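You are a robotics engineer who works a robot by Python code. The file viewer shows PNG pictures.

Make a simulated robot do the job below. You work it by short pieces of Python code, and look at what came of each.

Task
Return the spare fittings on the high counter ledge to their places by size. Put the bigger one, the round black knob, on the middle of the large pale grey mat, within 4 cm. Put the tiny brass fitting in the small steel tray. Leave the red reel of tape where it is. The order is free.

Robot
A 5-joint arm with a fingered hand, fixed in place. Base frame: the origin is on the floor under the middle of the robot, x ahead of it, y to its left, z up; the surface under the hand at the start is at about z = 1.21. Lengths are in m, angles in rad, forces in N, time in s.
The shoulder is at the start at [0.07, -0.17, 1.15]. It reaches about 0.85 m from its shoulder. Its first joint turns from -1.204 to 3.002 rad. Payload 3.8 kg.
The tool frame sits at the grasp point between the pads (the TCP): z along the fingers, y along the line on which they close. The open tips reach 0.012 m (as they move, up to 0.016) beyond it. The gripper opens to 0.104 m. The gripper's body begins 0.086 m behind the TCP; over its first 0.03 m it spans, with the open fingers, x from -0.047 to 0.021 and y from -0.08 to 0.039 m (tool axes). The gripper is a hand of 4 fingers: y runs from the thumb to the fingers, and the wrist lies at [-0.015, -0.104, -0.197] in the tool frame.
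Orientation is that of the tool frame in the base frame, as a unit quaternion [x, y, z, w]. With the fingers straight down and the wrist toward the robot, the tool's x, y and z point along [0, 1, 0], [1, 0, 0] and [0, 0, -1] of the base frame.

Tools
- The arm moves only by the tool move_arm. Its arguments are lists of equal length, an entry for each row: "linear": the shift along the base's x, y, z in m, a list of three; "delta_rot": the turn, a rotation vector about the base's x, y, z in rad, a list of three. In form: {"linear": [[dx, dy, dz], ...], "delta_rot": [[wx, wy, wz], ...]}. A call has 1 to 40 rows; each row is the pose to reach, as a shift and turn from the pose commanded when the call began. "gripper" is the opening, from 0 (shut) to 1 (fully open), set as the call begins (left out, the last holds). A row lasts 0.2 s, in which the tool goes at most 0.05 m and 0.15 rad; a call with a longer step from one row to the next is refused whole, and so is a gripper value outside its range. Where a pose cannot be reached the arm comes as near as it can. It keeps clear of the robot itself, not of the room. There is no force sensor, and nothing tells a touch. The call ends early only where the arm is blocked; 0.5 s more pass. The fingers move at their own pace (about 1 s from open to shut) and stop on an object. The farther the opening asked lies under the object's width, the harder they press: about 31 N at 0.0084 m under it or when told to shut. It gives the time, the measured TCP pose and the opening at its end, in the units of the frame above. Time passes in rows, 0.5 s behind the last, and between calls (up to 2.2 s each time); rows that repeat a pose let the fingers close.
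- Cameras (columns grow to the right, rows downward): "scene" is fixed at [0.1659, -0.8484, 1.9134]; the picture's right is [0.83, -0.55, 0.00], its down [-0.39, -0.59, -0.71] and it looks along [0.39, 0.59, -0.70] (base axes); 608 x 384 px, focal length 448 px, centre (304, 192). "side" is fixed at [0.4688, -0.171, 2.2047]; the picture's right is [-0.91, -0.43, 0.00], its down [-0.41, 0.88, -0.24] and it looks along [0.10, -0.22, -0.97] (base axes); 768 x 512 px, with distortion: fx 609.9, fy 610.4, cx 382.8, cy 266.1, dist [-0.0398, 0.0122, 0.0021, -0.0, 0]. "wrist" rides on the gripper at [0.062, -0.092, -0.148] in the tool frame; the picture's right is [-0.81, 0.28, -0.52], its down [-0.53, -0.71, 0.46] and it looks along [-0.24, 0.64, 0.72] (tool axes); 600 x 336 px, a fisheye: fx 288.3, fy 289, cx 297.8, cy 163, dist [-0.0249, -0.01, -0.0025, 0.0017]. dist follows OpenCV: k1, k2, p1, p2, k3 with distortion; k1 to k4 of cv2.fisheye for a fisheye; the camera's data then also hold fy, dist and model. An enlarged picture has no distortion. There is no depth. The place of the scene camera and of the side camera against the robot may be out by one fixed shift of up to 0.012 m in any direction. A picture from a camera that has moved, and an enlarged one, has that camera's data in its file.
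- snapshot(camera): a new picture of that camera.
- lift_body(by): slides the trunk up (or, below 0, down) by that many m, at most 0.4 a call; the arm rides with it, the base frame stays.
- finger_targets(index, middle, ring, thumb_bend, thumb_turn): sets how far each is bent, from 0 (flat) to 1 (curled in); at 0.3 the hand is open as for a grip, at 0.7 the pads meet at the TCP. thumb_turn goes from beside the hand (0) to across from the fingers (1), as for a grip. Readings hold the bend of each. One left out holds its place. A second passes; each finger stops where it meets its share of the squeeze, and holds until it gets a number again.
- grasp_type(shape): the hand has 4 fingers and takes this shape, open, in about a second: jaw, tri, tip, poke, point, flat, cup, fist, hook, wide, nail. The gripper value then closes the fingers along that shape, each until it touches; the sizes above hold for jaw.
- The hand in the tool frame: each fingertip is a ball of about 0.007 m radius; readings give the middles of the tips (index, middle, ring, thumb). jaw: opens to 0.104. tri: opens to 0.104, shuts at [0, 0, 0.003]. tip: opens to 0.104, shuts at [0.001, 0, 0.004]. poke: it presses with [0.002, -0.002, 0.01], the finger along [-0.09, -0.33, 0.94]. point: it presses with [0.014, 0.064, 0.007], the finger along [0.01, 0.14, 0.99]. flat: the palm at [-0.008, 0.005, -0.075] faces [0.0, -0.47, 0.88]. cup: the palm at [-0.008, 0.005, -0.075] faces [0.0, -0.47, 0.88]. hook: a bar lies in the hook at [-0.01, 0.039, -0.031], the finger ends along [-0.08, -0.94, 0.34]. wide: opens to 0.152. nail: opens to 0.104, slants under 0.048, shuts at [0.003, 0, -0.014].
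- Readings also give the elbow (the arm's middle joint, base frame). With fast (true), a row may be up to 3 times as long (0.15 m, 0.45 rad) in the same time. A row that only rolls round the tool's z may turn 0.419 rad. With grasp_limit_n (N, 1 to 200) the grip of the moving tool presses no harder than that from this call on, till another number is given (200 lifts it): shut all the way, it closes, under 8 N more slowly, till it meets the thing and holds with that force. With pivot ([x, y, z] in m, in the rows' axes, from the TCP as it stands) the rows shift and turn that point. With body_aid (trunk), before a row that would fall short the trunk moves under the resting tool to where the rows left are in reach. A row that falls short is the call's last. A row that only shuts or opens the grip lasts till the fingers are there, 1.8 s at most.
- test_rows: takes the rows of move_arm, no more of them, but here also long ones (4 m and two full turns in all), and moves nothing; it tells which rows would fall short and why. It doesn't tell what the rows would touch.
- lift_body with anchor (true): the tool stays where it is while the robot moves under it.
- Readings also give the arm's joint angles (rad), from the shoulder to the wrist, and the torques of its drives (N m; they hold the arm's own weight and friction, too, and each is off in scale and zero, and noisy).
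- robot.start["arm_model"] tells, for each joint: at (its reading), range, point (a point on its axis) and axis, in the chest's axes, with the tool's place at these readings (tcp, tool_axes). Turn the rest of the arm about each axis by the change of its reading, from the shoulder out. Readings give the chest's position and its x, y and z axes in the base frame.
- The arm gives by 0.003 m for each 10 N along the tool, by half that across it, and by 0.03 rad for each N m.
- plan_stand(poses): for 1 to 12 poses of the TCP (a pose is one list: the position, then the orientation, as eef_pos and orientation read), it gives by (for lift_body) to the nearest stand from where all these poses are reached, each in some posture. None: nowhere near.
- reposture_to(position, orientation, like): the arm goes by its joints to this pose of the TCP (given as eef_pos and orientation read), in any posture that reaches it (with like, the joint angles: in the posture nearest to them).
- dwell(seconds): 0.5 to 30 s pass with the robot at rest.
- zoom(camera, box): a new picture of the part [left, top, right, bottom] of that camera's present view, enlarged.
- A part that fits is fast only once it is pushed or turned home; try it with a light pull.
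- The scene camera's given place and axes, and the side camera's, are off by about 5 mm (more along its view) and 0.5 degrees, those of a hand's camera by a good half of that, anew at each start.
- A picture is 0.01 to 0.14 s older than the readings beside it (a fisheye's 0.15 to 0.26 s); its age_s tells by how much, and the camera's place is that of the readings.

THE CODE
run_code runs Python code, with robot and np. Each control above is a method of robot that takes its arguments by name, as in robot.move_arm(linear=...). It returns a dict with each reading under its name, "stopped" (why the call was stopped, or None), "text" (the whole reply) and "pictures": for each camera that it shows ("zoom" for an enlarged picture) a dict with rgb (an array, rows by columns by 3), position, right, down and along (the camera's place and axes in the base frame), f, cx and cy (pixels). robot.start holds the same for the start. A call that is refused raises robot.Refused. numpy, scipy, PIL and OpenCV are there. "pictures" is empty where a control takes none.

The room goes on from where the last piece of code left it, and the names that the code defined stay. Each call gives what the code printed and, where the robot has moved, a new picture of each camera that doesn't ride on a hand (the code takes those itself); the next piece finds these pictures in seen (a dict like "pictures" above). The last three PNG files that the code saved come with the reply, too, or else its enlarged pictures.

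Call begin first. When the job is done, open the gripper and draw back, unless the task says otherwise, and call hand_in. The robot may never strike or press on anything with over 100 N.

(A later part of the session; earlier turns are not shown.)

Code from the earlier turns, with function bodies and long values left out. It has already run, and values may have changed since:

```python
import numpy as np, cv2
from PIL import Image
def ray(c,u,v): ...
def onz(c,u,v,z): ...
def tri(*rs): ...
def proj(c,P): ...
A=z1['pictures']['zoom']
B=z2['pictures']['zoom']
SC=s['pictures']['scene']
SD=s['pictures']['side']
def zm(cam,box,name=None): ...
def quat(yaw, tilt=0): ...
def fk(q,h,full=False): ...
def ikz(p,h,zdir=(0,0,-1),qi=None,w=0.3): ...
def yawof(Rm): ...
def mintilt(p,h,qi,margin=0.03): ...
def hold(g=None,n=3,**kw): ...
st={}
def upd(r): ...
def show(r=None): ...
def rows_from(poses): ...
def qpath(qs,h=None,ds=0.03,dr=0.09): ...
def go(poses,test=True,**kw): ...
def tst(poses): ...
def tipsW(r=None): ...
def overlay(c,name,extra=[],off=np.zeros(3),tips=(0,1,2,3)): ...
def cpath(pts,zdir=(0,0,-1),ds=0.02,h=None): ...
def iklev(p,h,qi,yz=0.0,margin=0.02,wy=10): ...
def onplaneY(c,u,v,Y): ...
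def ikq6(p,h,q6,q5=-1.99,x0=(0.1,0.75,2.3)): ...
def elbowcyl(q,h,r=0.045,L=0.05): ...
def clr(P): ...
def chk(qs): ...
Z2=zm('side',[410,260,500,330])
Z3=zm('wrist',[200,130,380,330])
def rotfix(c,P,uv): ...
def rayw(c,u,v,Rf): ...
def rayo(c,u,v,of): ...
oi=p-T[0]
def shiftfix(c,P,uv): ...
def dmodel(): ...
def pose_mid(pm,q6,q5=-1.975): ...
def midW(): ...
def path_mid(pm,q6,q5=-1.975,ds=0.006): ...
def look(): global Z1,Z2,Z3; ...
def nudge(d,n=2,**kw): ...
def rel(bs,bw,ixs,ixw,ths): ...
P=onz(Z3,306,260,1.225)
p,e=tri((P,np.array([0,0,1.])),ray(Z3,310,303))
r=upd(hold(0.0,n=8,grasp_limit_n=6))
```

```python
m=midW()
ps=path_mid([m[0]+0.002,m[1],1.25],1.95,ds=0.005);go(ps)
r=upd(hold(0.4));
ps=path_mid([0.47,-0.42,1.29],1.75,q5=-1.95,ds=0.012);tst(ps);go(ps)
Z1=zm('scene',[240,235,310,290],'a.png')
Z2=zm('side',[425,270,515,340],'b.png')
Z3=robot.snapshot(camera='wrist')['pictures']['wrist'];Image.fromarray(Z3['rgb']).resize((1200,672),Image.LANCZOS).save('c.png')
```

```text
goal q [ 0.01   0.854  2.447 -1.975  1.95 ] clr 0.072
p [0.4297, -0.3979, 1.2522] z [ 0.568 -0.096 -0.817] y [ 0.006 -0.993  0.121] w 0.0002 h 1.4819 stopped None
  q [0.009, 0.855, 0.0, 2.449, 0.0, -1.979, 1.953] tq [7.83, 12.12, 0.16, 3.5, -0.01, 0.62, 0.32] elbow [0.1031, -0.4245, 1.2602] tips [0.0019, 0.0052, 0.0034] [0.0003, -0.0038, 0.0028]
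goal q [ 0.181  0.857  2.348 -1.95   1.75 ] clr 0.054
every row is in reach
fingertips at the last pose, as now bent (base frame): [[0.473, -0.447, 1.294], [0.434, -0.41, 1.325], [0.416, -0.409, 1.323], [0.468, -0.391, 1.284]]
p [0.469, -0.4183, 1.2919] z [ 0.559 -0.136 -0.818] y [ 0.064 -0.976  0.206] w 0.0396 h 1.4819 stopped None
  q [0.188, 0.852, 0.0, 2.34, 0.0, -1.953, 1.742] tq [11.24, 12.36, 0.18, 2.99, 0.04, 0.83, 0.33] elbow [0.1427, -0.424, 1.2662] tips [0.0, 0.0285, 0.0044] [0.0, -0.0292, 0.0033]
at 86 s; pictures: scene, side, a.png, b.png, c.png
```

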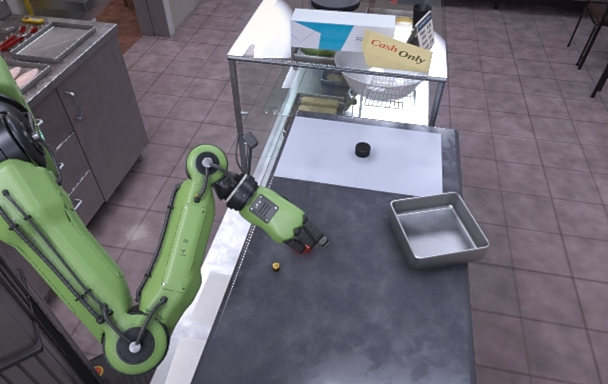

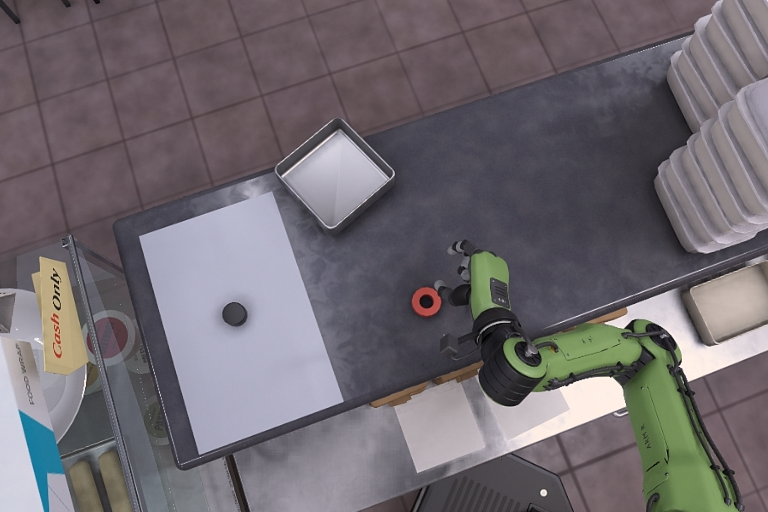

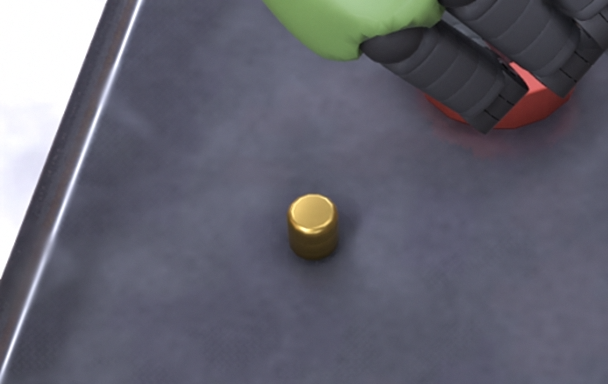

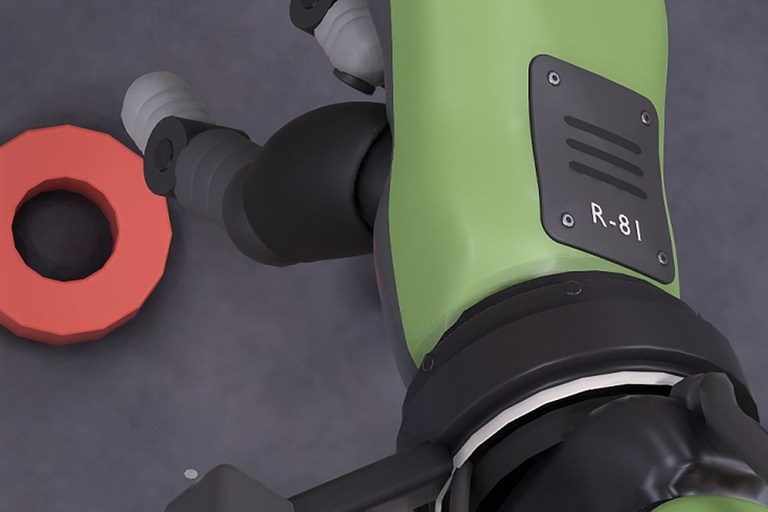

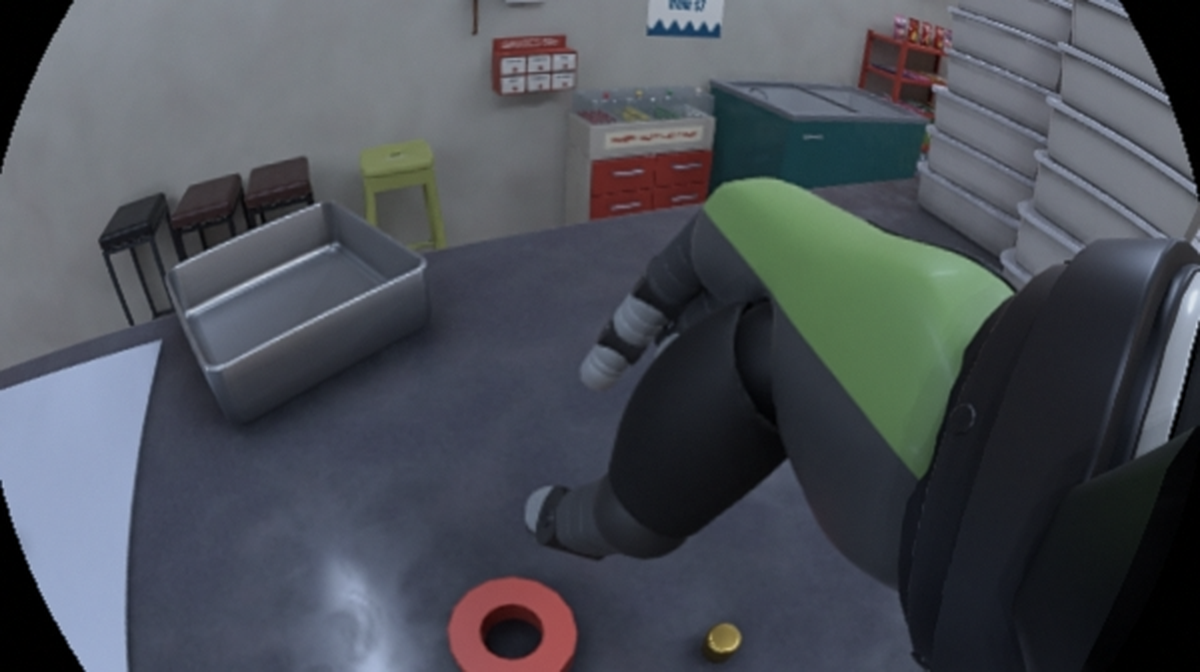

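```python
pb0=onz(B,228.5,271,1.214);pb1=onz(Z1,313,211,1.214);PB2=np.array([0.4315,-0.395,1.225])+(pb1-pb0);print(PB2,onz(Z3,362,318,1.225))
pg=np.array([PB2[0],PB2[1],1.223])
print('primary');q,e=mintilt(pg,1.482,np.array([0.1,0.75,2.3,-1.9,1.0]),0.02);P,Rm,pts=fk(q,1.482,True);print(q,e,Rm[2])
print('flipped')
for n,p in [('brass',pg),('brass+5',pg+[0,0,0.05]),('tray',np.array([0.70,-0.50,1.225])),('tray+',np.array([0.70,-0.50,1.30]))]:
  for h in (1.05,1.1,1.15,1.2,1.3,1.4,1.45,1.482):
    q,e=mintilt(p,h,np.array([-0.7,2.3,1.2,1.5,1.0]),0.02);P,Rm,pts=fk(q,h,True)
    print(n,h,q.round(2),round(e,4),'tilt',round(np.arccos(-Rm[2,2]),3),'y',Rm[:,1].round(2),'elbow',pts[2].round(2),'wrist',pts[3].round(2))
print('vertical zone, primary')
for ang in (-0.6,-0.9,-1.2):
  for d in (0.04,0.06,0.08,0.10,0.12):
    p=pg+d*np.array([np.cos(ang),np.sin(ang),0]);q,e=mintilt(p,1.482,np.array([0.1,0.75,2.3,-1.9,1.0]),0.02);P,Rm,pts=fk(q,1.482,True)
    print(ang,d,p.round(3),q.round(2),'tilt',round(np.arccos(-Rm[2,2]),3),'clr',round(clr(elbowcyl(q,1.482)),3))
```

```text
[ 0.403  -0.3942  1.225 ] [ 0.4069 -0.3959  1.225 ]
primary
[ 0.0063  0.8218  2.4327 -1.9871  1.1649] 8.611707017439736e-05 [-0.0144  0.2637 -0.9645]
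flipped
code32:9: RuntimeWarning: invalid value encountered in arccos
  print(n,h,q.round(2),round(e,4),'tilt',round(np.arccos(-Rm[2,2]),3),'y',Rm[:,1].round(2),'elbow',pts[2].round(2),'wrist',pts[3].round(2))
brass 1.05 [-0.21  2.48  0.9   1.89  1.69] 0.0 tilt nan y [ 0.3   0.95 -0.  ] elbow [ 0.15 -0.38  1.31] wrist [ 0.39 -0.5   1.42]
brass 1.1 [-0.3   2.46  0.96  1.99  1.34] 0.0 tilt 0.023 y [-0.06  1.    0.02] elbow [ 0.18 -0.38  1.34] wrist [ 0.42 -0.5   1.42]
brass 1.15 [-0.37  2.4   1.03  1.99  1.18] 0.0 tilt 0.114 y [-0.2   0.97  0.11] elbow [ 0.19 -0.4   1.37] wrist [ 0.45 -0.51  1.41]
brass 1.2 [-0.46  2.35  1.09  1.97  1.07] 0.0001 tilt 0.202 y [-0.27  0.94  0.2 ] elbow [ 0.2  -0.41  1.4 ] wrist [ 0.46 -0.52  1.4 ]
brass 1.3 [-0.64  2.26  1.16  1.86  0.95] 0.0001 tilt 0.314 y [-0.26  0.92  0.3 ] elbow [ 0.22 -0.43  1.46] wrist [ 0.48 -0.54  1.38]
brass 1.4 [-0.83  2.23  1.22  1.66  0.82] 0.0001 tilt 0.305 y [-0.24  0.93  0.29] elbow [ 0.24 -0.44  1.52] wrist [ 0.47 -0.54  1.38]
brass 1.45 [-0.92  2.22  1.26  1.52  0.76] 0.0001 tilt 0.254 y [-0.22  0.95  0.24] elbow [ 0.25 -0.44  1.55] wrist [ 0.46 -0.53  1.39]
brass 1.482 [-0.96  2.22  1.29  1.41  0.73] 0.0001 tilt 0.207 y [-0.2   0.96  0.2 ] elbow [ 0.25 -0.44  1.57] wrist [ 0.46 -0.53  1.39]
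brass+5 1.05 [-0.18  2.54  0.77  1.87  1.96] 0.0 tilt nan y [0.57 0.82 0.  ] elbow [ 0.15 -0.36  1.32] wrist [ 0.36 -0.49  1.47]
brass+5 1.1 [-0.21  2.48  0.9   1.89  1.69] 0.0 tilt 0.0 y [ 0.3   0.95 -0.  ] elbow [ 0.15 -0.38  1.36] wrist [ 0.39 -0.5   1.47]
brass+5 1.15 [-0.3   2.46  0.96  1.99  1.34] 0.0 tilt 0.023 y [-0.06  1.    0.02] elbow [ 0.18 -0.38  1.39] wrist [ 0.42 -0.5   1.47]
brass+5 1.2 [-0.37  2.4   1.03  1.99  1.18] 0.0 tilt 0.114 y [-0.2   0.97  0.11] elbow [ 0.19 -0.4   1.42] wrist [ 0.45 -0.51  1.46]
brass+5 1.3 [-0.54  2.3   1.13  1.92  1.01] 0.0001 tilt 0.272 y [-0.27  0.93  0.26] elbow [ 0.21 -0.42  1.48] wrist [ 0.47 -0.53  1.43]
brass+5 1.4 [-0.74  2.24  1.19  1.77  0.88] 0.0001 tilt 0.325 y [-0.25  0.92  0.31] elbow [ 0.23 -0.44  1.54] wrist [ 0.48 -0.54  1.43]
brass+5 1.45 [-0.83  2.23  1.22  1.66  0.82] 0.0001 tilt 0.305 y [-0.24  0.93  0.29] elbow [ 0.24 -0.44  1.57] wrist [ 0.47 -0.54  1.43]
brass+5 1.482 [-0.89  2.22  1.24  1.58  0.78] 0.0001 tilt 0.276 y [-0.23  0.94  0.26] elbow [ 0.25 -0.44  1.59] wrist [ 0.47 -0.54  1.43]
tray 1.05 [-0.66  2.55  0.62  0.66 -2.98] 0.0003 tilt 0.717 y [ 0.7  -0.63  0.33] elbow [ 0.27 -0.36  1.25] wrist [ 0.5  -0.5   1.33]
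tray 1.1 [-0.67  2.55  0.71  0.61  2.77] 0.0003 tilt 0.478 y [ 0.86 -0.25  0.44] elbow [ 0.27 -0.36  1.3 ] wrist [ 0.52 -0.49  1.35]
tray 1.15 [-0.76  2.55  0.67  0.69  2.74] 0.0002 tilt 0.355 y [ 0.92 -0.21  0.34] elbow [ 0.28 -0.36  1.33] wrist [ 0.53 -0.5   1.37]
tray 1.2 [-0.84  2.55  0.65  0.73  2.72] 0.0001 tilt 0.255 y [ 0.95 -0.2   0.25] elbow [ 0.3  -0.36  1.37] wrist [ 0.55 -0.5   1.39]
tray 1.3 [-0.99  2.55  0.68  0.68  2.72] 0.0001 tilt 0.12 y [ 0.97 -0.2   0.12] elbow [ 0.32 -0.36  1.43] wrist [ 0.57 -0.49  1.41]
tray 1.4 [-1.13  2.55  0.76  0.84 -0.52] 0.0005 tilt 1.057 y [-0.49  0.07 -0.87] elbow [ 0.34 -0.36  1.49] wrist [ 0.58 -0.49  1.41]
tray 1.45 [-1.13  2.5   1.05  0.05 -2.98] 0.0003 tilt 0.4 y [ 0.71 -0.69  0.14] elbow [ 0.33 -0.37  1.54] wrist [ 0.55 -0.47  1.39]
tray 1.482 [-1.13  2.52  1.21  0.1  -0.41] 0.0145 tilt 1.315 y [-0.25  0.06 -0.97] elbow [ 0.33 -0.37  1.57] wrist [ 0.53 -0.44  1.39]
tray+ 1.05 [-0.51  2.55  0.81  0.32 -2.98] 0.0007 tilt 0.961 y [ 0.54 -0.65  0.54] elbow [ 0.23 -0.36  1.28] wrist [ 0.48 -0.48  1.35]
tray+ 1.1 [-0.61  2.55  0.67  0.57 -2.98] 0.0004 tilt 0.786 y [ 0.67 -0.63  0.4 ] elbow [ 0.25 -0.36  1.31] wrist [ 0.49 -0.49  1.39]
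tray+ 1.15 [-0.71  2.55  0.57  0.73 -2.98] 0.0003 tilt 0.656 y [ 0.73 -0.62  0.28] elbow [ 0.28 -0.36  1.34] wrist [ 0.51 -0.5   1.42]
tray+ 1.2 [-0.81  2.55  0.51  0.84 -2.98] 0.0002 tilt 0.554 y [ 0.77 -0.61  0.17] elbow [ 0.29 -0.36  1.37] wrist [ 0.53 -0.51  1.44]
tray+ 1.3 [-0.88  2.55  0.65  0.73  2.72] 0.0001 tilt 0.213 y [ 0.96 -0.19  0.21] elbow [ 0.31 -0.36  1.46] wrist [ 0.56 -0.5   1.47]
tray+ 1.4 [-1.03  2.55  0.69  0.65  2.74] 0.0001 tilt 0.1 y [ 0.97 -0.22  0.1 ] elbow [ 0.33 -0.36  1.52] wrist [ 0.58 -0.49  1.49]
tray+ 1.45 [-1.13  2.55  0.67  0.96 -0.68] 0.0004 tilt 1.037 y [-0.51 -0.05 -0.86] elbow [ 0.34 -0.36  1.54] wrist [ 0.58 -0.5   1.49]
tray+ 1.482 [-1.13  2.52  0.8   0.46 -2.98] 0.0 tilt 0.348 y [ 0.76 -0.65 -0.02] elbow [ 0.33 -0.37  1.57] wrist [ 0.57 -0.5   1.48]
vertical zone, primary
-0.6 0.04 [ 0.436 -0.417  1.223] [ 0.15  0.77  2.26 -1.99  1.1 ] tilt 0.226 clr 0.058
-0.6 0.06 [ 0.452 -0.428  1.223] [ 0.22  0.74  2.16 -1.99  1.07] tilt 0.195 clr 0.05
-0.6 0.08 [ 0.469 -0.439  1.223] [ 0.3   0.72  2.06 -1.99  1.04] tilt 0.158 clr 0.042
-0.6 0.1 [ 0.485 -0.451  1.223] [ 0.38  0.7   1.95 -1.99  1.03] tilt 0.113 clr 0.034
-0.6 0.12 [ 0.502 -0.462  1.223] [ 0.47  0.68  1.82 -1.99  1.03] tilt 0.058 clr 0.03
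-0.9 0.04 [ 0.428 -0.426  1.223] [ 0.11  0.81  2.27 -1.99  1.15] tilt 0.248 clr 0.061
-0.9 0.06 [ 0.44  -0.441  1.223] [ 0.17  0.8   2.18 -1.99  1.14] tilt 0.229 clr 0.054
-0.9 0.08 [ 0.453 -0.457  1.223] [ 0.24  0.78  2.09 -1.99  1.12] tilt 0.204 clr 0.047
-0.9 0.1 [ 0.465 -0.473  1.223] [ 0.31  0.77  1.98 -1.99  1.12] tilt 0.171 clr 0.041
-0.9 0.12 [ 0.478 -0.488  1.223] [ 0.39  0.76  1.86 -1.99  1.11] tilt 0.129 clr 0.035
-1.2 0.04 [ 0.417 -0.431  1.223] [ 0.07  0.85  2.3  -1.99  1.2 ] tilt 0.273 clr 0.065
-1.2 0.06 [ 0.425 -0.45   1.223] [ 0.1   0.86  2.22 -1.99  1.21] tilt 0.27 clr 0.061
-1.2 0.08 [ 0.432 -0.469  1.223] [ 0.15  0.86  2.14 -1.99  1.22] tilt 0.261 clr 0.057
-1.2 0.1 [ 0.439 -0.487  1.223] [ 0.2   0.85  2.05 -1.99  1.22] tilt 0.246 clr 0.053
-1.2 0.12 [ 0.446 -0.506  1.223] [ 0.26  0.85  1.95 -1.99  1.21] tilt 0.224 clr 0.044
at 86 s; pictures: none, as the robot has not moved
```

```python
S1=zm('side',[600,0,768,270],'a.png')
S2=zm('wrist',[440,0,600,170],'b.png')
W=robot.snapshot(camera='wrist')['pictures']['wrist']
for uv in [(690,250),(700,252),(657,185),(668,75),(680,40)]: print(uv,onz(SD,*uv,1.2))
P=onz(SD,657,185,1.2);print(tri((P,np.array([0,0,1.])),ray(SD,742,88)))
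# lower counter: paper corner and front edge
print('paper',tri(ray(SD,417,472),ray(SC,209,272)),tri(ray(SD,570,409),ray(SC,179,339)))
print('corner',tri(ray(SD,248,512),ray(SC,236,186)))
for z in (0.85,0.9,1.0):
    print(z,[ (onz(SD,*uv,z)[:2].round(3), round((onz(SD,*uv,z)[:2]-[0.458,-0.219])@[-0.707,0.707],3)) for uv in [(520,448),(620,408),(760,352)]],[ (onz(SC,*uv,z)[:2].round(3), round((onz(SC,*uv,z)[:2]-[0.458,-0.219])@[-0.707,0.707],3)) for uv in [(236,186),(152,380)]])
```

```text
(690, 250) [ 0.1078 -0.6498  1.2   ]
(700, 252) [ 0.0908 -0.6539  1.2   ]
(657, 185) [ 0.1986 -0.739   1.2   ]
(668, 75) [ 0.2497 -0.958   1.2   ]
(680, 40) [ 0.2522 -1.0403  1.2   ]
(array([ 0.2095, -0.7437,  1.4993]), [np.float64(0.011824438236373656), np.float64(0.011824438236373693)])
paper (array([ 0.3534, -0.1012,  0.8872]), [np.float64(0.006284416593552893), np.float64(0.006284416593552903)]) (array([ 0.1812, -0.3365,  1.0643]), [np.float64(0.016340881834825998), np.float64(0.016340881834826026)])
corner (array([0.5937, 0.119 , 0.9239]), [np.float64(0.04152544812261989), np.float64(0.04152544812261991)])
0.85 [(array([ 0.177, -0.239]), np.float64(0.185)), (array([ 0.01 , -0.409]), np.float64(0.182)), (array([-0.237, -0.658]), np.float64(0.181))] [(array([0.583, 0.203]), np.float64(0.21)), (array([ 0.11, -0.28]), np.float64(0.203))]
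0.9 [(array([ 0.187, -0.237]), np.float64(0.179)), (array([ 0.027, -0.4  ]), np.float64(0.177)), (array([-0.211, -0.64 ]), np.float64(0.175))] [(array([0.563, 0.154]), np.float64(0.189)), (array([ 0.113, -0.307]), np.float64(0.182))]
1.0 [(array([ 0.209, -0.232]), np.float64(0.167)), (array([ 0.061, -0.383]), np.float64(0.165)), (array([-0.159, -0.604]), np.float64(0.164))] [(array([0.524, 0.055]), np.float64(0.147)), (array([ 0.118, -0.36 ]), np.float64(0.141))]
at 86 s; pictures: a.png, b.png
```

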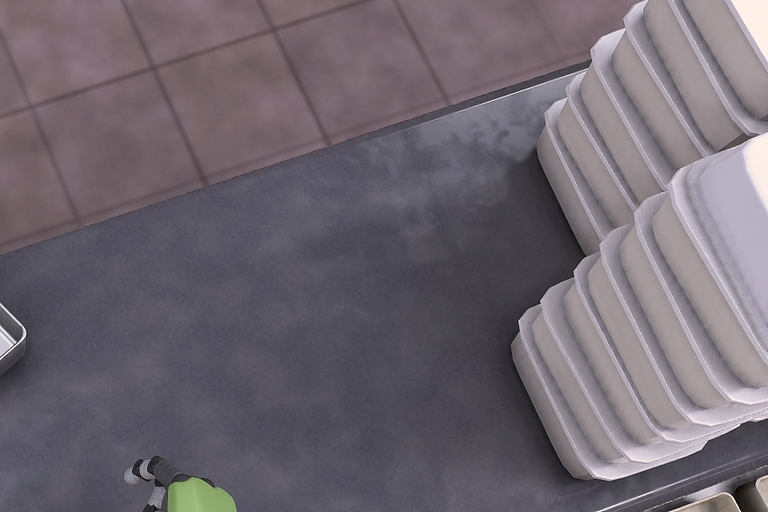

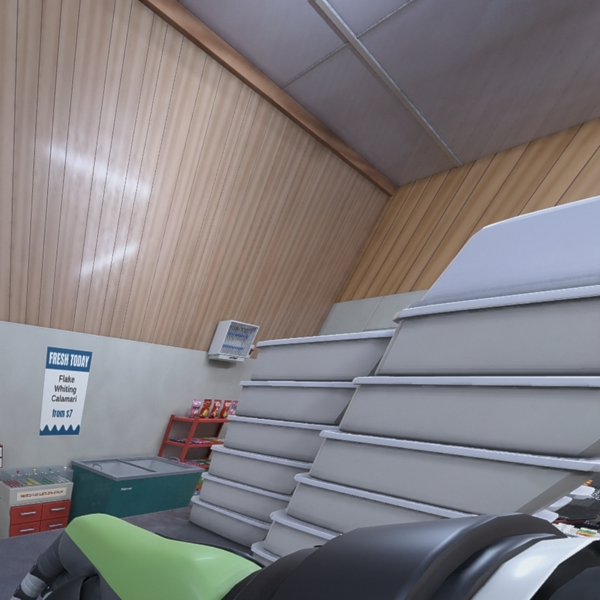

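```python
for a,b in [((672,185),(396,318)),((638,210),(355,380)),((603,240),(321,433)),((577,268),(296,477)),((543,298),(271,514))]:
    print(tri(rayo(S1,*a,oi),ray(S2,*b)))
for uv,z in [((600,478),1.24),((640,460),1.29),((672,440),1.34),((705,422),1.39),((735,402),1.44),((765,385),1.49)]:
    print(uv,onz(S1,*uv,z+oi[2])-oi)
```

```text
(array([ 0.2154, -0.7468,  1.4941]), [np.float64(0.002797919937883698), np.float64(0.00279791993788365)])
(array([ 0.2156, -0.7519,  1.4484]), [np.float64(0.0019657813156249058), np.float64(0.0019657813156246404)])
(array([ 0.2168, -0.7515,  1.4001]), [np.float64(0.0018414771515327826), np.float64(0.001841477151532996)])
(array([ 0.214 , -0.7521,  1.3522]), [np.float64(0.002070351299651605), np.float64(0.002070351299651794)])
(array([ 0.2191, -0.7435,  1.3064]), [np.float64(0.002841734583398539), np.float64(0.0028417345833984084)])
(600, 478) [ 0.0963 -0.6396  1.24  ]
(640, 460) [ 0.0893 -0.6453  1.29  ]
(672, 440) [ 0.0912 -0.6469  1.34  ]
(705, 422) [ 0.0939 -0.6444  1.39  ]
(735, 402) [ 0.1011 -0.6397  1.44  ]
(765, 385) [ 0.1095 -0.6299  1.49  ]
at 86 s; pictures: none, as the robot has not moved
```

```python
def body(q,h):
    P,Rm,pts=fk(q,h,True);out=[]
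    def seg(a,b,r,n=8): 
        for t in np.linspace(0,1,n): out.append((a+(b-a)*t,r))
    seg(pts[1],pts[2],0.058);seg(pts[2],pts[3],0.055)
    seg(pts[3],P+Rm@[-0.012,-0.01,-0.08],0.06);seg(P+Rm@[-0.01,0,-0.07],P+Rm@[-0.005,0,-0.03],0.055,3)
    out.append((P+Rm@[0.062,-0.092,-0.148],0.03))
    return out
poly=np.array([[0.10,-0.625],[0.225,-0.745],[0.27,-1.0],[0.0,-1.2],[-0.3,-0.95],[-0.02,-0.72]],np.float32)*1000
def clear(q,h):
    b=body(q,h);cs=1;cc=1;ct=1;cr=1
    for P,r in b:
        d=-cv2.pointPolygonTest(poly,(float(P[0]*1000),float(P[1]*1000)),True)/1000
        cs=min(cs,np.hypot(max(d,0),max(P[2]-1.55,0))-r)
        cc=min(cc,clr(P[None])-r)
        ct=min(ct,np.hypot(max(np.linalg.norm(P[:2]-[0.711,-0.501])-0.105,0),max(P[2]-1.257,0))-r)
    for P,r in b[8:]: cr=min(cr,np.linalg.norm(P[:2])-r)
    return np.round([cs,cc,ct,cr],3)
def chk2(qs,h=None,n=8,qa=None):
    qa=st['q'] if qa is None else qa;h=st['h'] if h is None else h
    for qb in qs:
        for t in np.linspace(0,1,n+1)[1:]:
            q=qa+(qb-qa)*t;P,Rm,pts=fk(q,h,True);print(q.round(2),'tcp',P.round(2),'el',pts[2].round(2),'wr',pts[3].round(2),'stack,counter,tray,self',clear(q,h))
        qa=qb
qf,e=ikz(np.array([PB2[0],PB2[1],1.223]),1.07,qi=np.array([-0.21,2.48,0.9,1.89,1.69]));print(qf,e,fk(qf,1.07)[1])
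q1=np.array([0.35,1.25,1.9,-0.9,1.7]);q2=np.array([0.0,1.9,1.6,0.4,1.6])
chk2([q1,q2,qf],n=5)
print('straight');chk2([qf])
```

```text
[-0.2396  2.4735  0.9272  1.9272  1.5514] 5.1575735736149336e-12 [[-0.9871  0.1601  0.    ]
 [ 0.1601  0.9871  0.    ]
 [ 0.      0.     -1.    ]]
[ 0.22  0.93  2.25 -1.74  1.73] tcp [ 0.51 -0.44  1.33] el [ 0.14 -0.44  1.29] wr [ 0.36 -0.32  1.43] stack,counter,tray,self [0.13  0.046 0.104 0.399]
[ 0.25  1.01  2.16 -1.53  1.73] tcp [ 0.54 -0.47  1.37] el [ 0.14 -0.46  1.31] wr [ 0.37 -0.34  1.45] stack,counter,tray,self [0.115 0.06  0.107 0.418]
[ 0.29  1.09  2.08 -1.32  1.72] tcp [ 0.57 -0.49  1.42] el [ 0.14 -0.47  1.34] wr [ 0.38 -0.37  1.46] stack,counter,tray,self [0.102 0.08  0.131 0.434]
[ 0.32  1.17  1.99 -1.11  1.71] tcp [ 0.58 -0.5   1.46] el [ 0.14 -0.48  1.37] wr [ 0.39 -0.4   1.48] stack,counter,tray,self [0.09  0.102 0.169 0.447]
[ 0.35  1.25  1.9  -0.9   1.7 ] tcp [ 0.59 -0.52  1.51] el [ 0.13 -0.49  1.39] wr [ 0.39 -0.43  1.51] stack,counter,tray,self [0.08  0.127 0.213 0.455]
[ 0.28  1.38  1.84 -0.64  1.68] tcp [ 0.6  -0.51  1.53] el [ 0.12 -0.5   1.43] wr [ 0.38 -0.46  1.51] stack,counter,tray,self [0.065 0.164 0.23  0.461]
[ 0.21  1.51  1.78 -0.38  1.66] tcp [ 0.6  -0.5   1.54] el [ 0.1  -0.51  1.47] wr [ 0.38 -0.48  1.53] stack,counter,tray,self [0.059 0.204 0.242 0.464]
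[ 0.14  1.64  1.72 -0.12  1.64] tcp [ 0.6  -0.47  1.54] el [ 0.1  -0.51  1.51] wr [ 0.38 -0.5   1.55] stack,counter,tray,self [0.059 0.246 0.248 0.462]
[0.07 1.77 1.66 0.14 1.62] tcp [ 0.59 -0.45  1.54] el [ 0.09 -0.5   1.55] wr [ 0.38 -0.51  1.57] stack,counter,tray,self [0.065 0.286 0.249 0.456]
[0.  1.9 1.6 0.4 1.6] tcp [ 0.58 -0.42  1.53] el [ 0.1  -0.49  1.59] wr [ 0.38 -0.51  1.6 ] stack,counter,tray,self [0.083 0.288 0.248 0.446]
[-0.05  2.01  1.47  0.71  1.59] tcp [ 0.55 -0.42  1.54] el [ 0.11 -0.48  1.63] wr [ 0.39 -0.53  1.64] stack,counter,tray,self [0.11  0.299 0.263 0.433]
[-0.1   2.13  1.33  1.01  1.58] tcp [ 0.52 -0.42  1.55] el [ 0.12 -0.46  1.66] wr [ 0.39 -0.54  1.68] stack,counter,tray,self [0.142 0.315 0.285 0.417]
[-0.14  2.24  1.2   1.32  1.57] tcp [ 0.49 -0.41  1.57] el [ 0.13 -0.43  1.69] wr [ 0.39 -0.54  1.73] stack,counter,tray,self [0.178 0.337 0.317 0.399]
[-0.19  2.36  1.06  1.62  1.56] tcp [ 0.45 -0.41  1.6 ] el [ 0.14 -0.41  1.71] wr [ 0.4  -0.52  1.78] stack,counter,tray,self [0.216 0.354 0.357 0.379]
[-0.24  2.47  0.93  1.93  1.55] tcp [ 0.4  -0.39  1.63] el [ 0.16 -0.38  1.73] wr [ 0.4  -0.5   1.83] stack,counter,tray,self [0.255 0.354 0.407 0.358]
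straight
[ 0.13  1.05  2.16 -1.47  1.72] tcp [ 0.53 -0.47  1.34] el [ 0.12 -0.46  1.32] wr [ 0.36 -0.35  1.42] stack,counter,tray,self [0.104 0.069 0.085 0.417]
[ 0.08  1.26  1.99 -0.98  1.69] tcp [ 0.58 -0.5   1.38] el [ 0.11 -0.49  1.38] wr [ 0.38 -0.41  1.43] stack,counter,tray,self [0.075 0.121 0.097 0.447]
[ 0.03  1.46  1.81 -0.5   1.67] tcp [ 0.6  -0.5   1.43] el [ 0.1  -0.51  1.45] wr [ 0.38 -0.47  1.46] stack,counter,tray,self [0.06  0.177 0.133 0.462]
[-0.03  1.66  1.63 -0.01  1.65] tcp [ 0.6  -0.49  1.46] el [ 0.1  -0.51  1.51] wr [ 0.38 -0.52  1.51] stack,counter,tray,self [0.059 0.218 0.172 0.462]
[-0.08  1.87  1.46  0.47  1.62] tcp [ 0.58 -0.47  1.5 ] el [ 0.11 -0.49  1.58] wr [ 0.39 -0.55  1.57] stack,counter,tray,self [0.076 0.256 0.212 0.451]
[-0.13  2.07  1.28  0.96  1.6 ] tcp [ 0.54 -0.45  1.53] el [ 0.12 -0.47  1.64] wr [ 0.39 -0.56  1.66] stack,counter,tray,self [0.124 0.295 0.26  0.428]
[-0.19  2.27  1.1   1.44  1.58] tcp [ 0.47 -0.42  1.58] el [ 0.14 -0.43  1.69] wr [ 0.39 -0.55  1.74] stack,counter,tray,self [0.187 0.341 0.323 0.396]
[-0.24  2.47  0.93  1.93  1.55] tcp [ 0.4  -0.39  1.63] el [ 0.16 -0.38  1.73] wr [ 0.4  -0.5   1.83] stack,counter,tray,self [0.255 0.354 0.407 0.358]
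at 86 s; pictures: none, as the robot has not moved
```

```python
ps=qpath([qf],ds=0.03,dr=0.11);print(len(ps));tst(ps[:40])
```

```text
30
every row is in reach
fingertips at the last pose, as now bent (base frame): [[0.407, -0.367, 1.631], [0.411, -0.4, 1.683], [0.426, -0.406, 1.692], [0.398, -0.423, 1.633]]
at 86 s; pictures: scene, side
```

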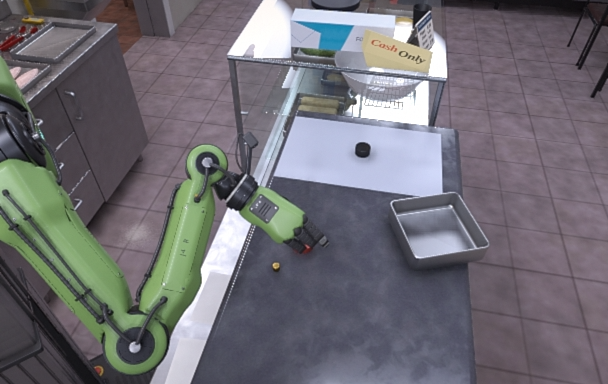

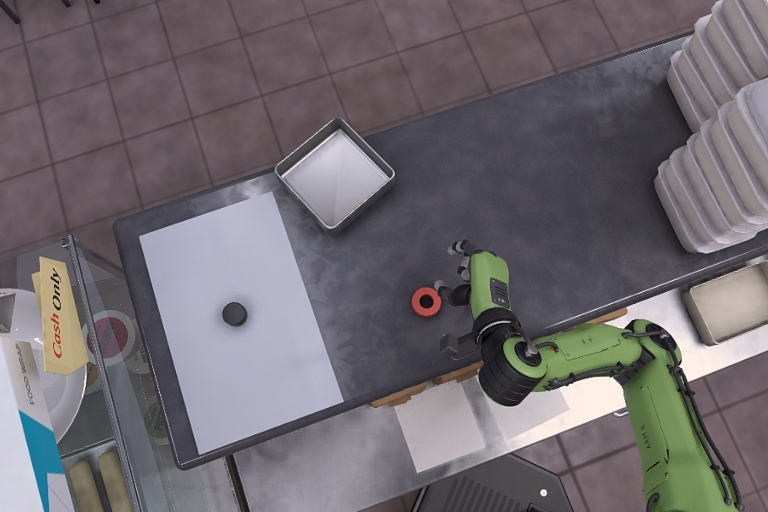

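```python
qa=st['q'].copy();qi=qa+(qf-qa)*0.33;print(qi)
ps=qpath([qi],ds=0.02,dr=0.08);go(ps)
print(fk(st['q'],st['h'])[0])
```

```text
[ 0.0469  1.3871  1.8738 -0.6725  1.6791]
p [0.5948, -0.5034, 1.4109] z [ 0.794 -0.115 -0.597] y [ 0.499 -0.436  0.749] w 0.0396 h 1.4819 stopped None
  q [0.044, 1.393, 0.0, 1.878, 0.0, -0.674, 1.682] tq [12.11, 16.43, -0.07, 1.71, -0.03, 0.31, 0.29] elbow [0.1033, -0.5036, 1.4241] tips [0.0, 0.0285, 0.0044] [0.0, -0.0292, 0.0033]
[ 0.5947 -0.5015  1.4115]
at 89 s; pictures: scene, side
```

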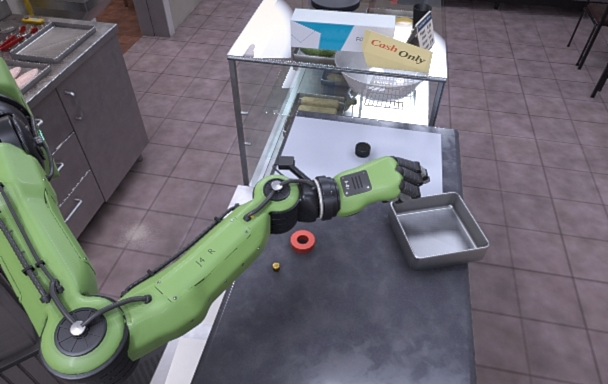

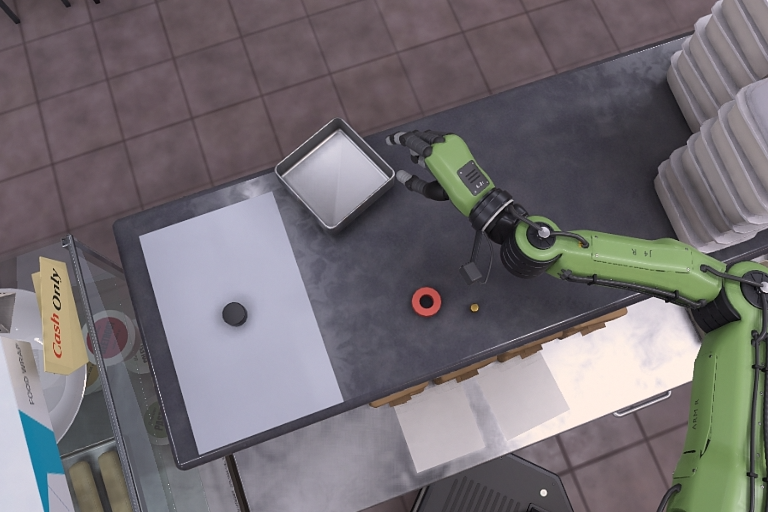

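```python
A2=zm('side',[415,275,505,335],'a.png');B2=zm('scene',[255,225,325,280],'b.png')
ps=qpath([qf],ds=0.02,dr=0.08);print(len(ps));go(ps)
print(fk(st['q'],st['h'])[0],qf)
```

```text
28
p [0.4017, -0.3969, 1.6351] z [ 0.     0.002 -1.   ] y [0.157 0.988 0.002] w 0.0396 h 1.4833 stopped None
  q [-0.239, 2.473, 0.0, 0.927, 0.0, 1.932, 1.55] tq [12.11, 13.8, -0.19, -3.98, 0.01, 0.3, 0.23] elbow [0.1606, -0.3788, 1.7325] tips [0.0, 0.0285, 0.0044] [0.0, -0.0292, 0.0033]
[ 0.4018 -0.3942  1.6365] [-0.2396  2.4735  0.9272  1.9272  1.5514]
at 96 s; pictures: scene, side, a.png, b.png
```

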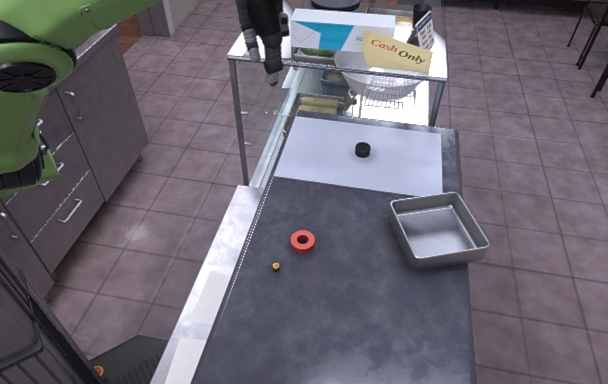

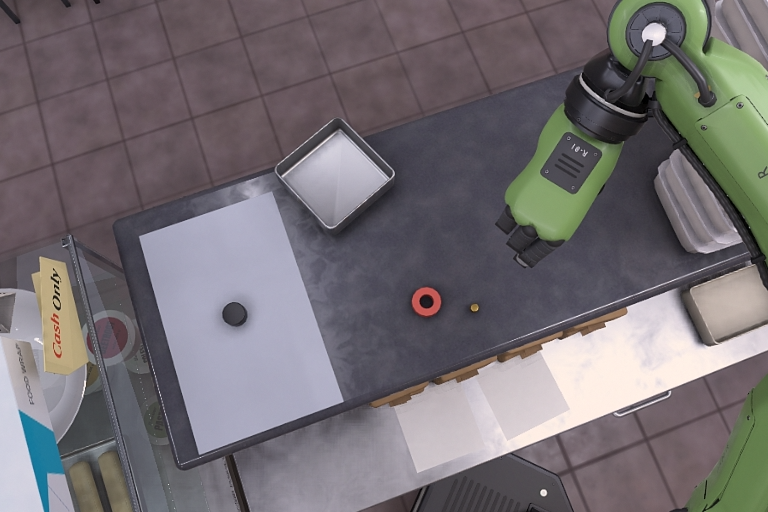

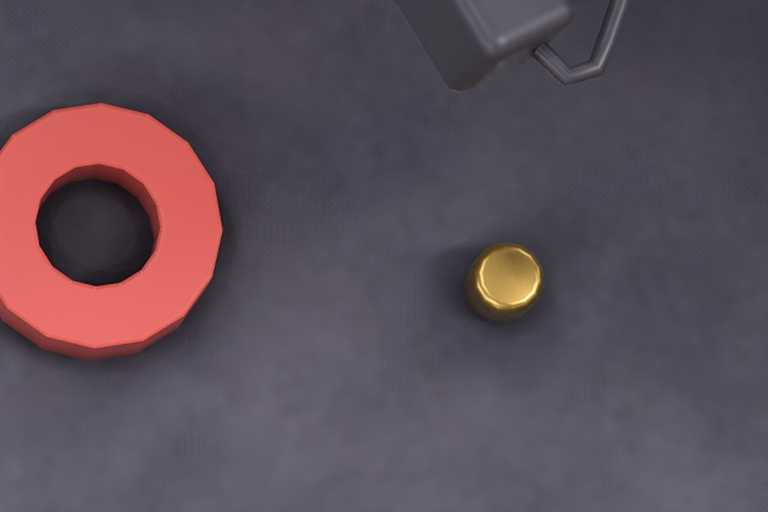

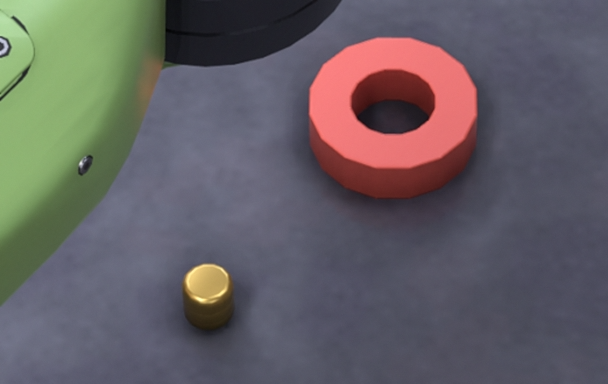

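```python
PB2=np.array([0.4315,-0.395,1.225])+onz(A2,510,276,1.214)-onz(A,503,254,1.214);print(PB2)
r=upd(robot.grasp_type(shape='tri'))
for g in (0.3,0.2,0.12,0.06,0.3):
    r=upd(hold(g));print(g,r['width'],r['fingertips'])
print(clear(st['q'],1.13),clear(st['q'],1.07))
r=upd(robot.lift_body(by=-0.33));show();print(fk(st['q'],st['h'])[0])
Z1=zm('scene',[235,200,335,290]);overlay(Z1,'a.png',off=oi,tips=(0,1,3))
Z2=zm('side',[430,260,530,340]);overlay(Z2,'b.png',off=oi,tips=(0,1,3))
Z3=zm('wrist',[200,150,380,330]);overlay(Z3,'c.png',[PB2],tips=(0,1,3))
```

```text
[ 0.4027 -0.3945  1.225 ]
0.3 0.0312 [[0.0103, 0.0225, 0.0036], [-0.0095, 0.023, 0.004], [-0.0264, -0.0075, -0.0552], [-0.0003, -0.023, 0.0028]]
0.2 0.0215 [[0.0091, 0.0172, 0.0043], [-0.0088, 0.0183, 0.0035], [-0.0264, -0.0075, -0.0552], [-0.0002, -0.0178, 0.003]]
0.12 0.0143 [[0.0081, 0.0133, 0.0046], [-0.0088, 0.0138, 0.0042], [-0.0264, -0.0075, -0.0552], [0.0005, -0.0136, 0.0032]]
0.06 0.0062 [[0.0097, 0.0099, 0.0045], [-0.0095, 0.011, 0.0043], [-0.0249, -0.0064, -0.0563], [0.0002, -0.0109, 0.0025]]
0.3 0.0301 [[0.0095, 0.0233, 0.0038], [-0.0094, 0.0228, 0.0044], [-0.0249, -0.0064, -0.0563], [0.0001, -0.0227, 0.0037]]
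[0.192 0.048 0.169 0.358] [ 0.192 -0.012  0.153  0.358]
p [0.4032, -0.3939, 1.3057] z [-0.002  0.    -1.   ] y [ 0.161  0.987 -0.   ] w 0.0301 h 1.1514 stopped None
  q [-0.237, 2.475, 0.0, 0.923, 0.0, 1.932, 1.557] tq [11.87, 13.32, 0.04, -3.81, -0.08, 0.3, 0.24] elbow [0.1621, -0.3836, 1.4054] tips [0.0095, 0.0233, 0.0038] [0.0001, -0.0227, 0.0037]
[ 0.4017 -0.3943  1.3065]
at 109 s; pictures: scene, side, a.png, b.png, c.png
```

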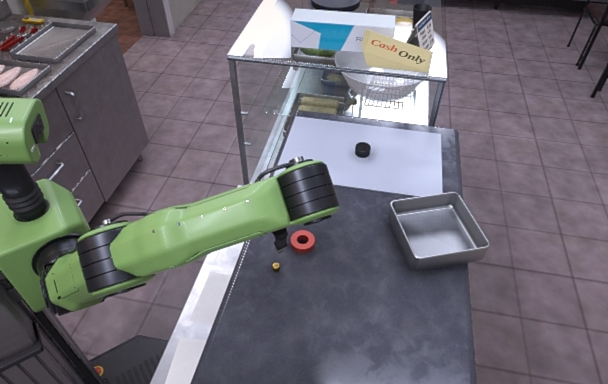

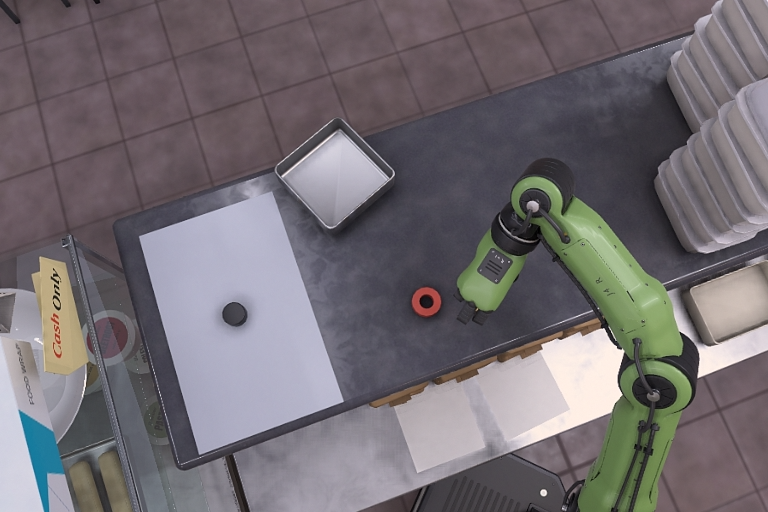

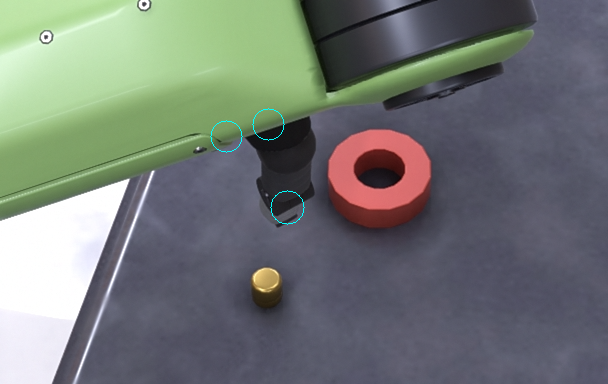

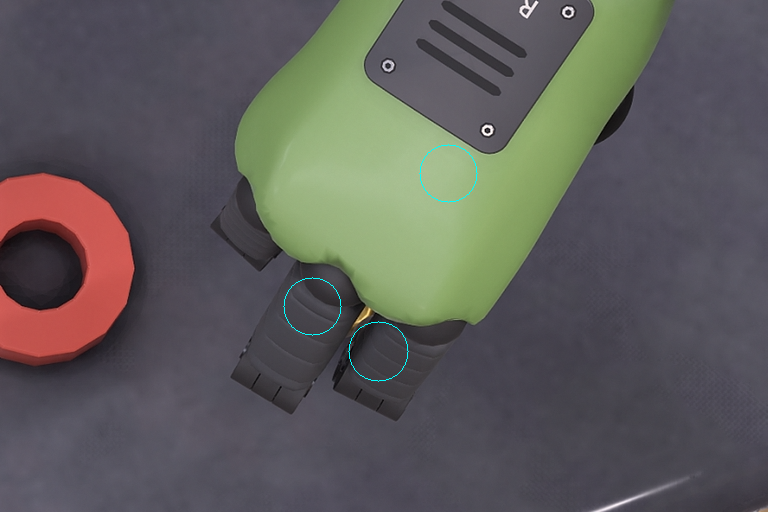

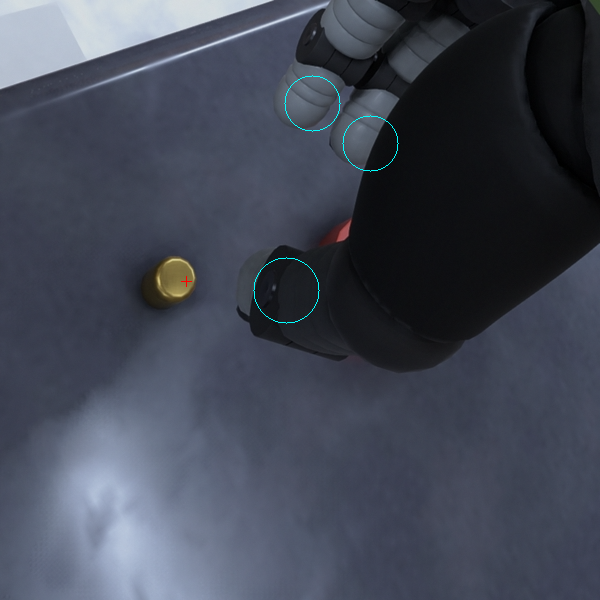

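```python
r=upd(robot.lift_body(by=-0.065));show();print(fk(st['q'],st['h'])[0],tipsW())
def look2():
    global Z1,Z2,Z3
    Z1=zm('scene',[245,235,315,290]);overlay(Z1,'a.png',off=oi,tips=(0,1,3))
    Z2=zm('side',[430,270,530,350]);overlay(Z2,'b.png',off=oi,tips=(0,1,3))
    Z3=zm('wrist',[230,150,350,290]);overlay(Z3,'c.png',[PB2],tips=(0,1,3))
look2()
```

```text
p [0.4022, -0.3945, 1.242] z [ 0.  0. -1.] y [0.161 0.987 0.   ] w 0.0301 h 1.0879 stopped None
  q [-0.237, 2.475, 0.0, 0.925, 0.0, 1.932, 1.557] tq [11.68, 13.62, 0.6, -3.87, -0.04, 0.27, 0.28] elbow [0.1613, -0.3826, 1.3403] tips [0.0095, 0.0233, 0.0038] [0.0001, -0.0227, 0.0037]
[ 0.4016 -0.394   1.2426] [[ 0.3966 -0.37    1.2382]
 [ 0.4152 -0.3735  1.2376]
 [ 0.4257 -0.4048  1.2983]
 [ 0.3984 -0.4169  1.2383]]
at 110 s; pictures: scene, side, a.png, b.png, c.png
```

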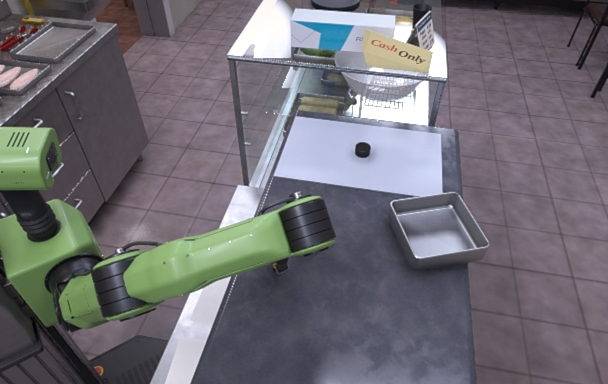

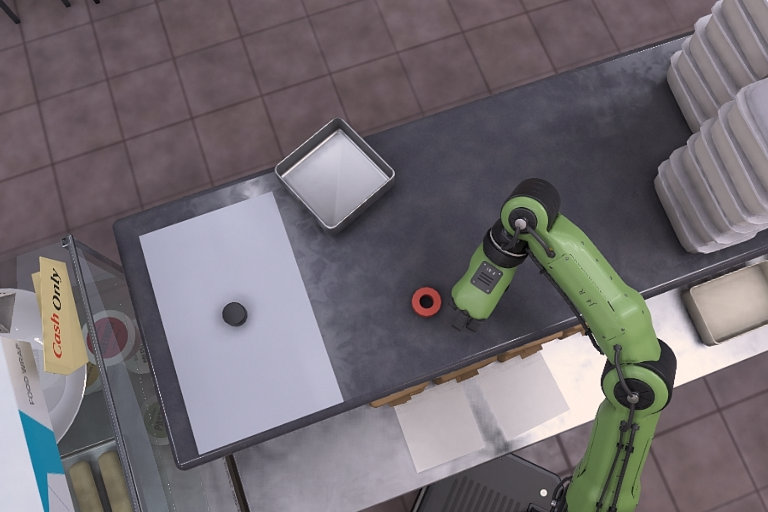

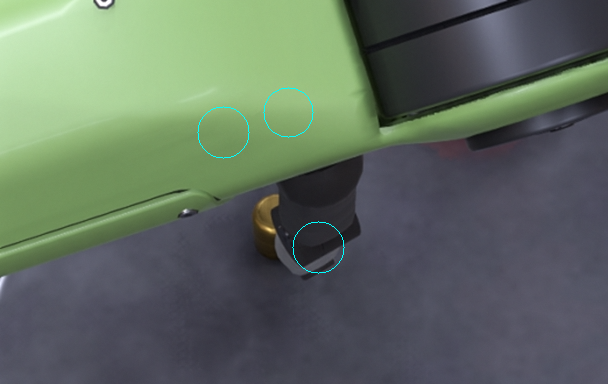

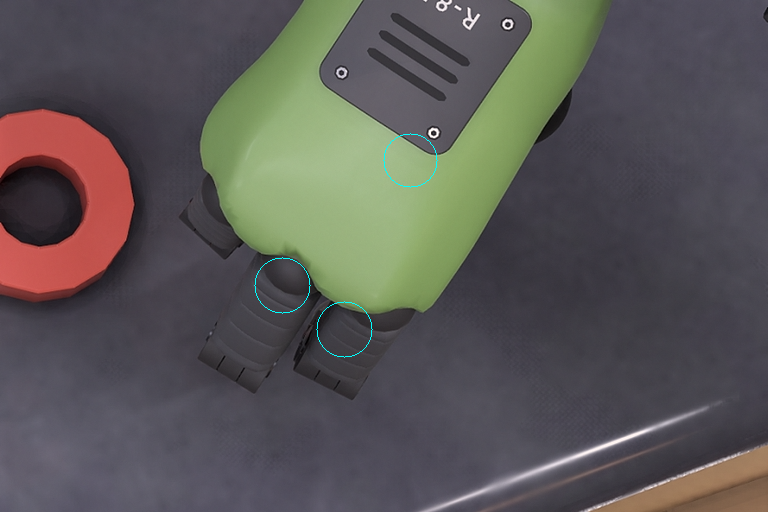

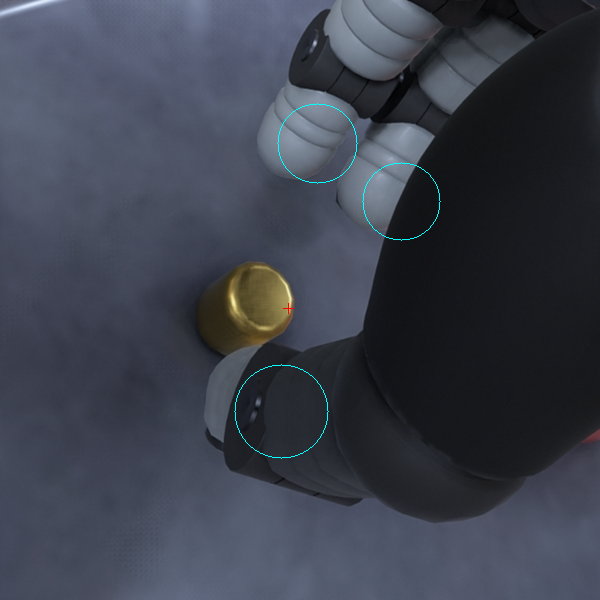

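```python
r=upd(robot.lift_body(by=-0.016));show();print(fk(st['q'],st['h'])[0],tipsW())
look2()
```

```text
p [0.4014, -0.3938, 1.2257] z [-0.004  0.004 -1.   ] y [0.157 0.988 0.004] w 0.0301 h 1.0734 stopped None
  q [-0.239, 2.47, 0.0, 0.932, 0.0, 1.929, 1.555] tq [12.94, 13.01, 0.09, -4.01, 0.0, 0.37, 0.32] elbow [0.1604, -0.3804, 1.3228] tips [0.0095, 0.0233, 0.0038] [0.0001, -0.0227, 0.0037]
[ 0.4018 -0.3941  1.225 ] [[ 0.3957 -0.3693  1.222 ]
 [ 0.4143 -0.3727  1.2213]
 [ 0.4252 -0.4043  1.2819]
 [ 0.3977 -0.4162  1.2219]]
at 111 s; pictures: scene, side, a.png, b.png, c.png
```

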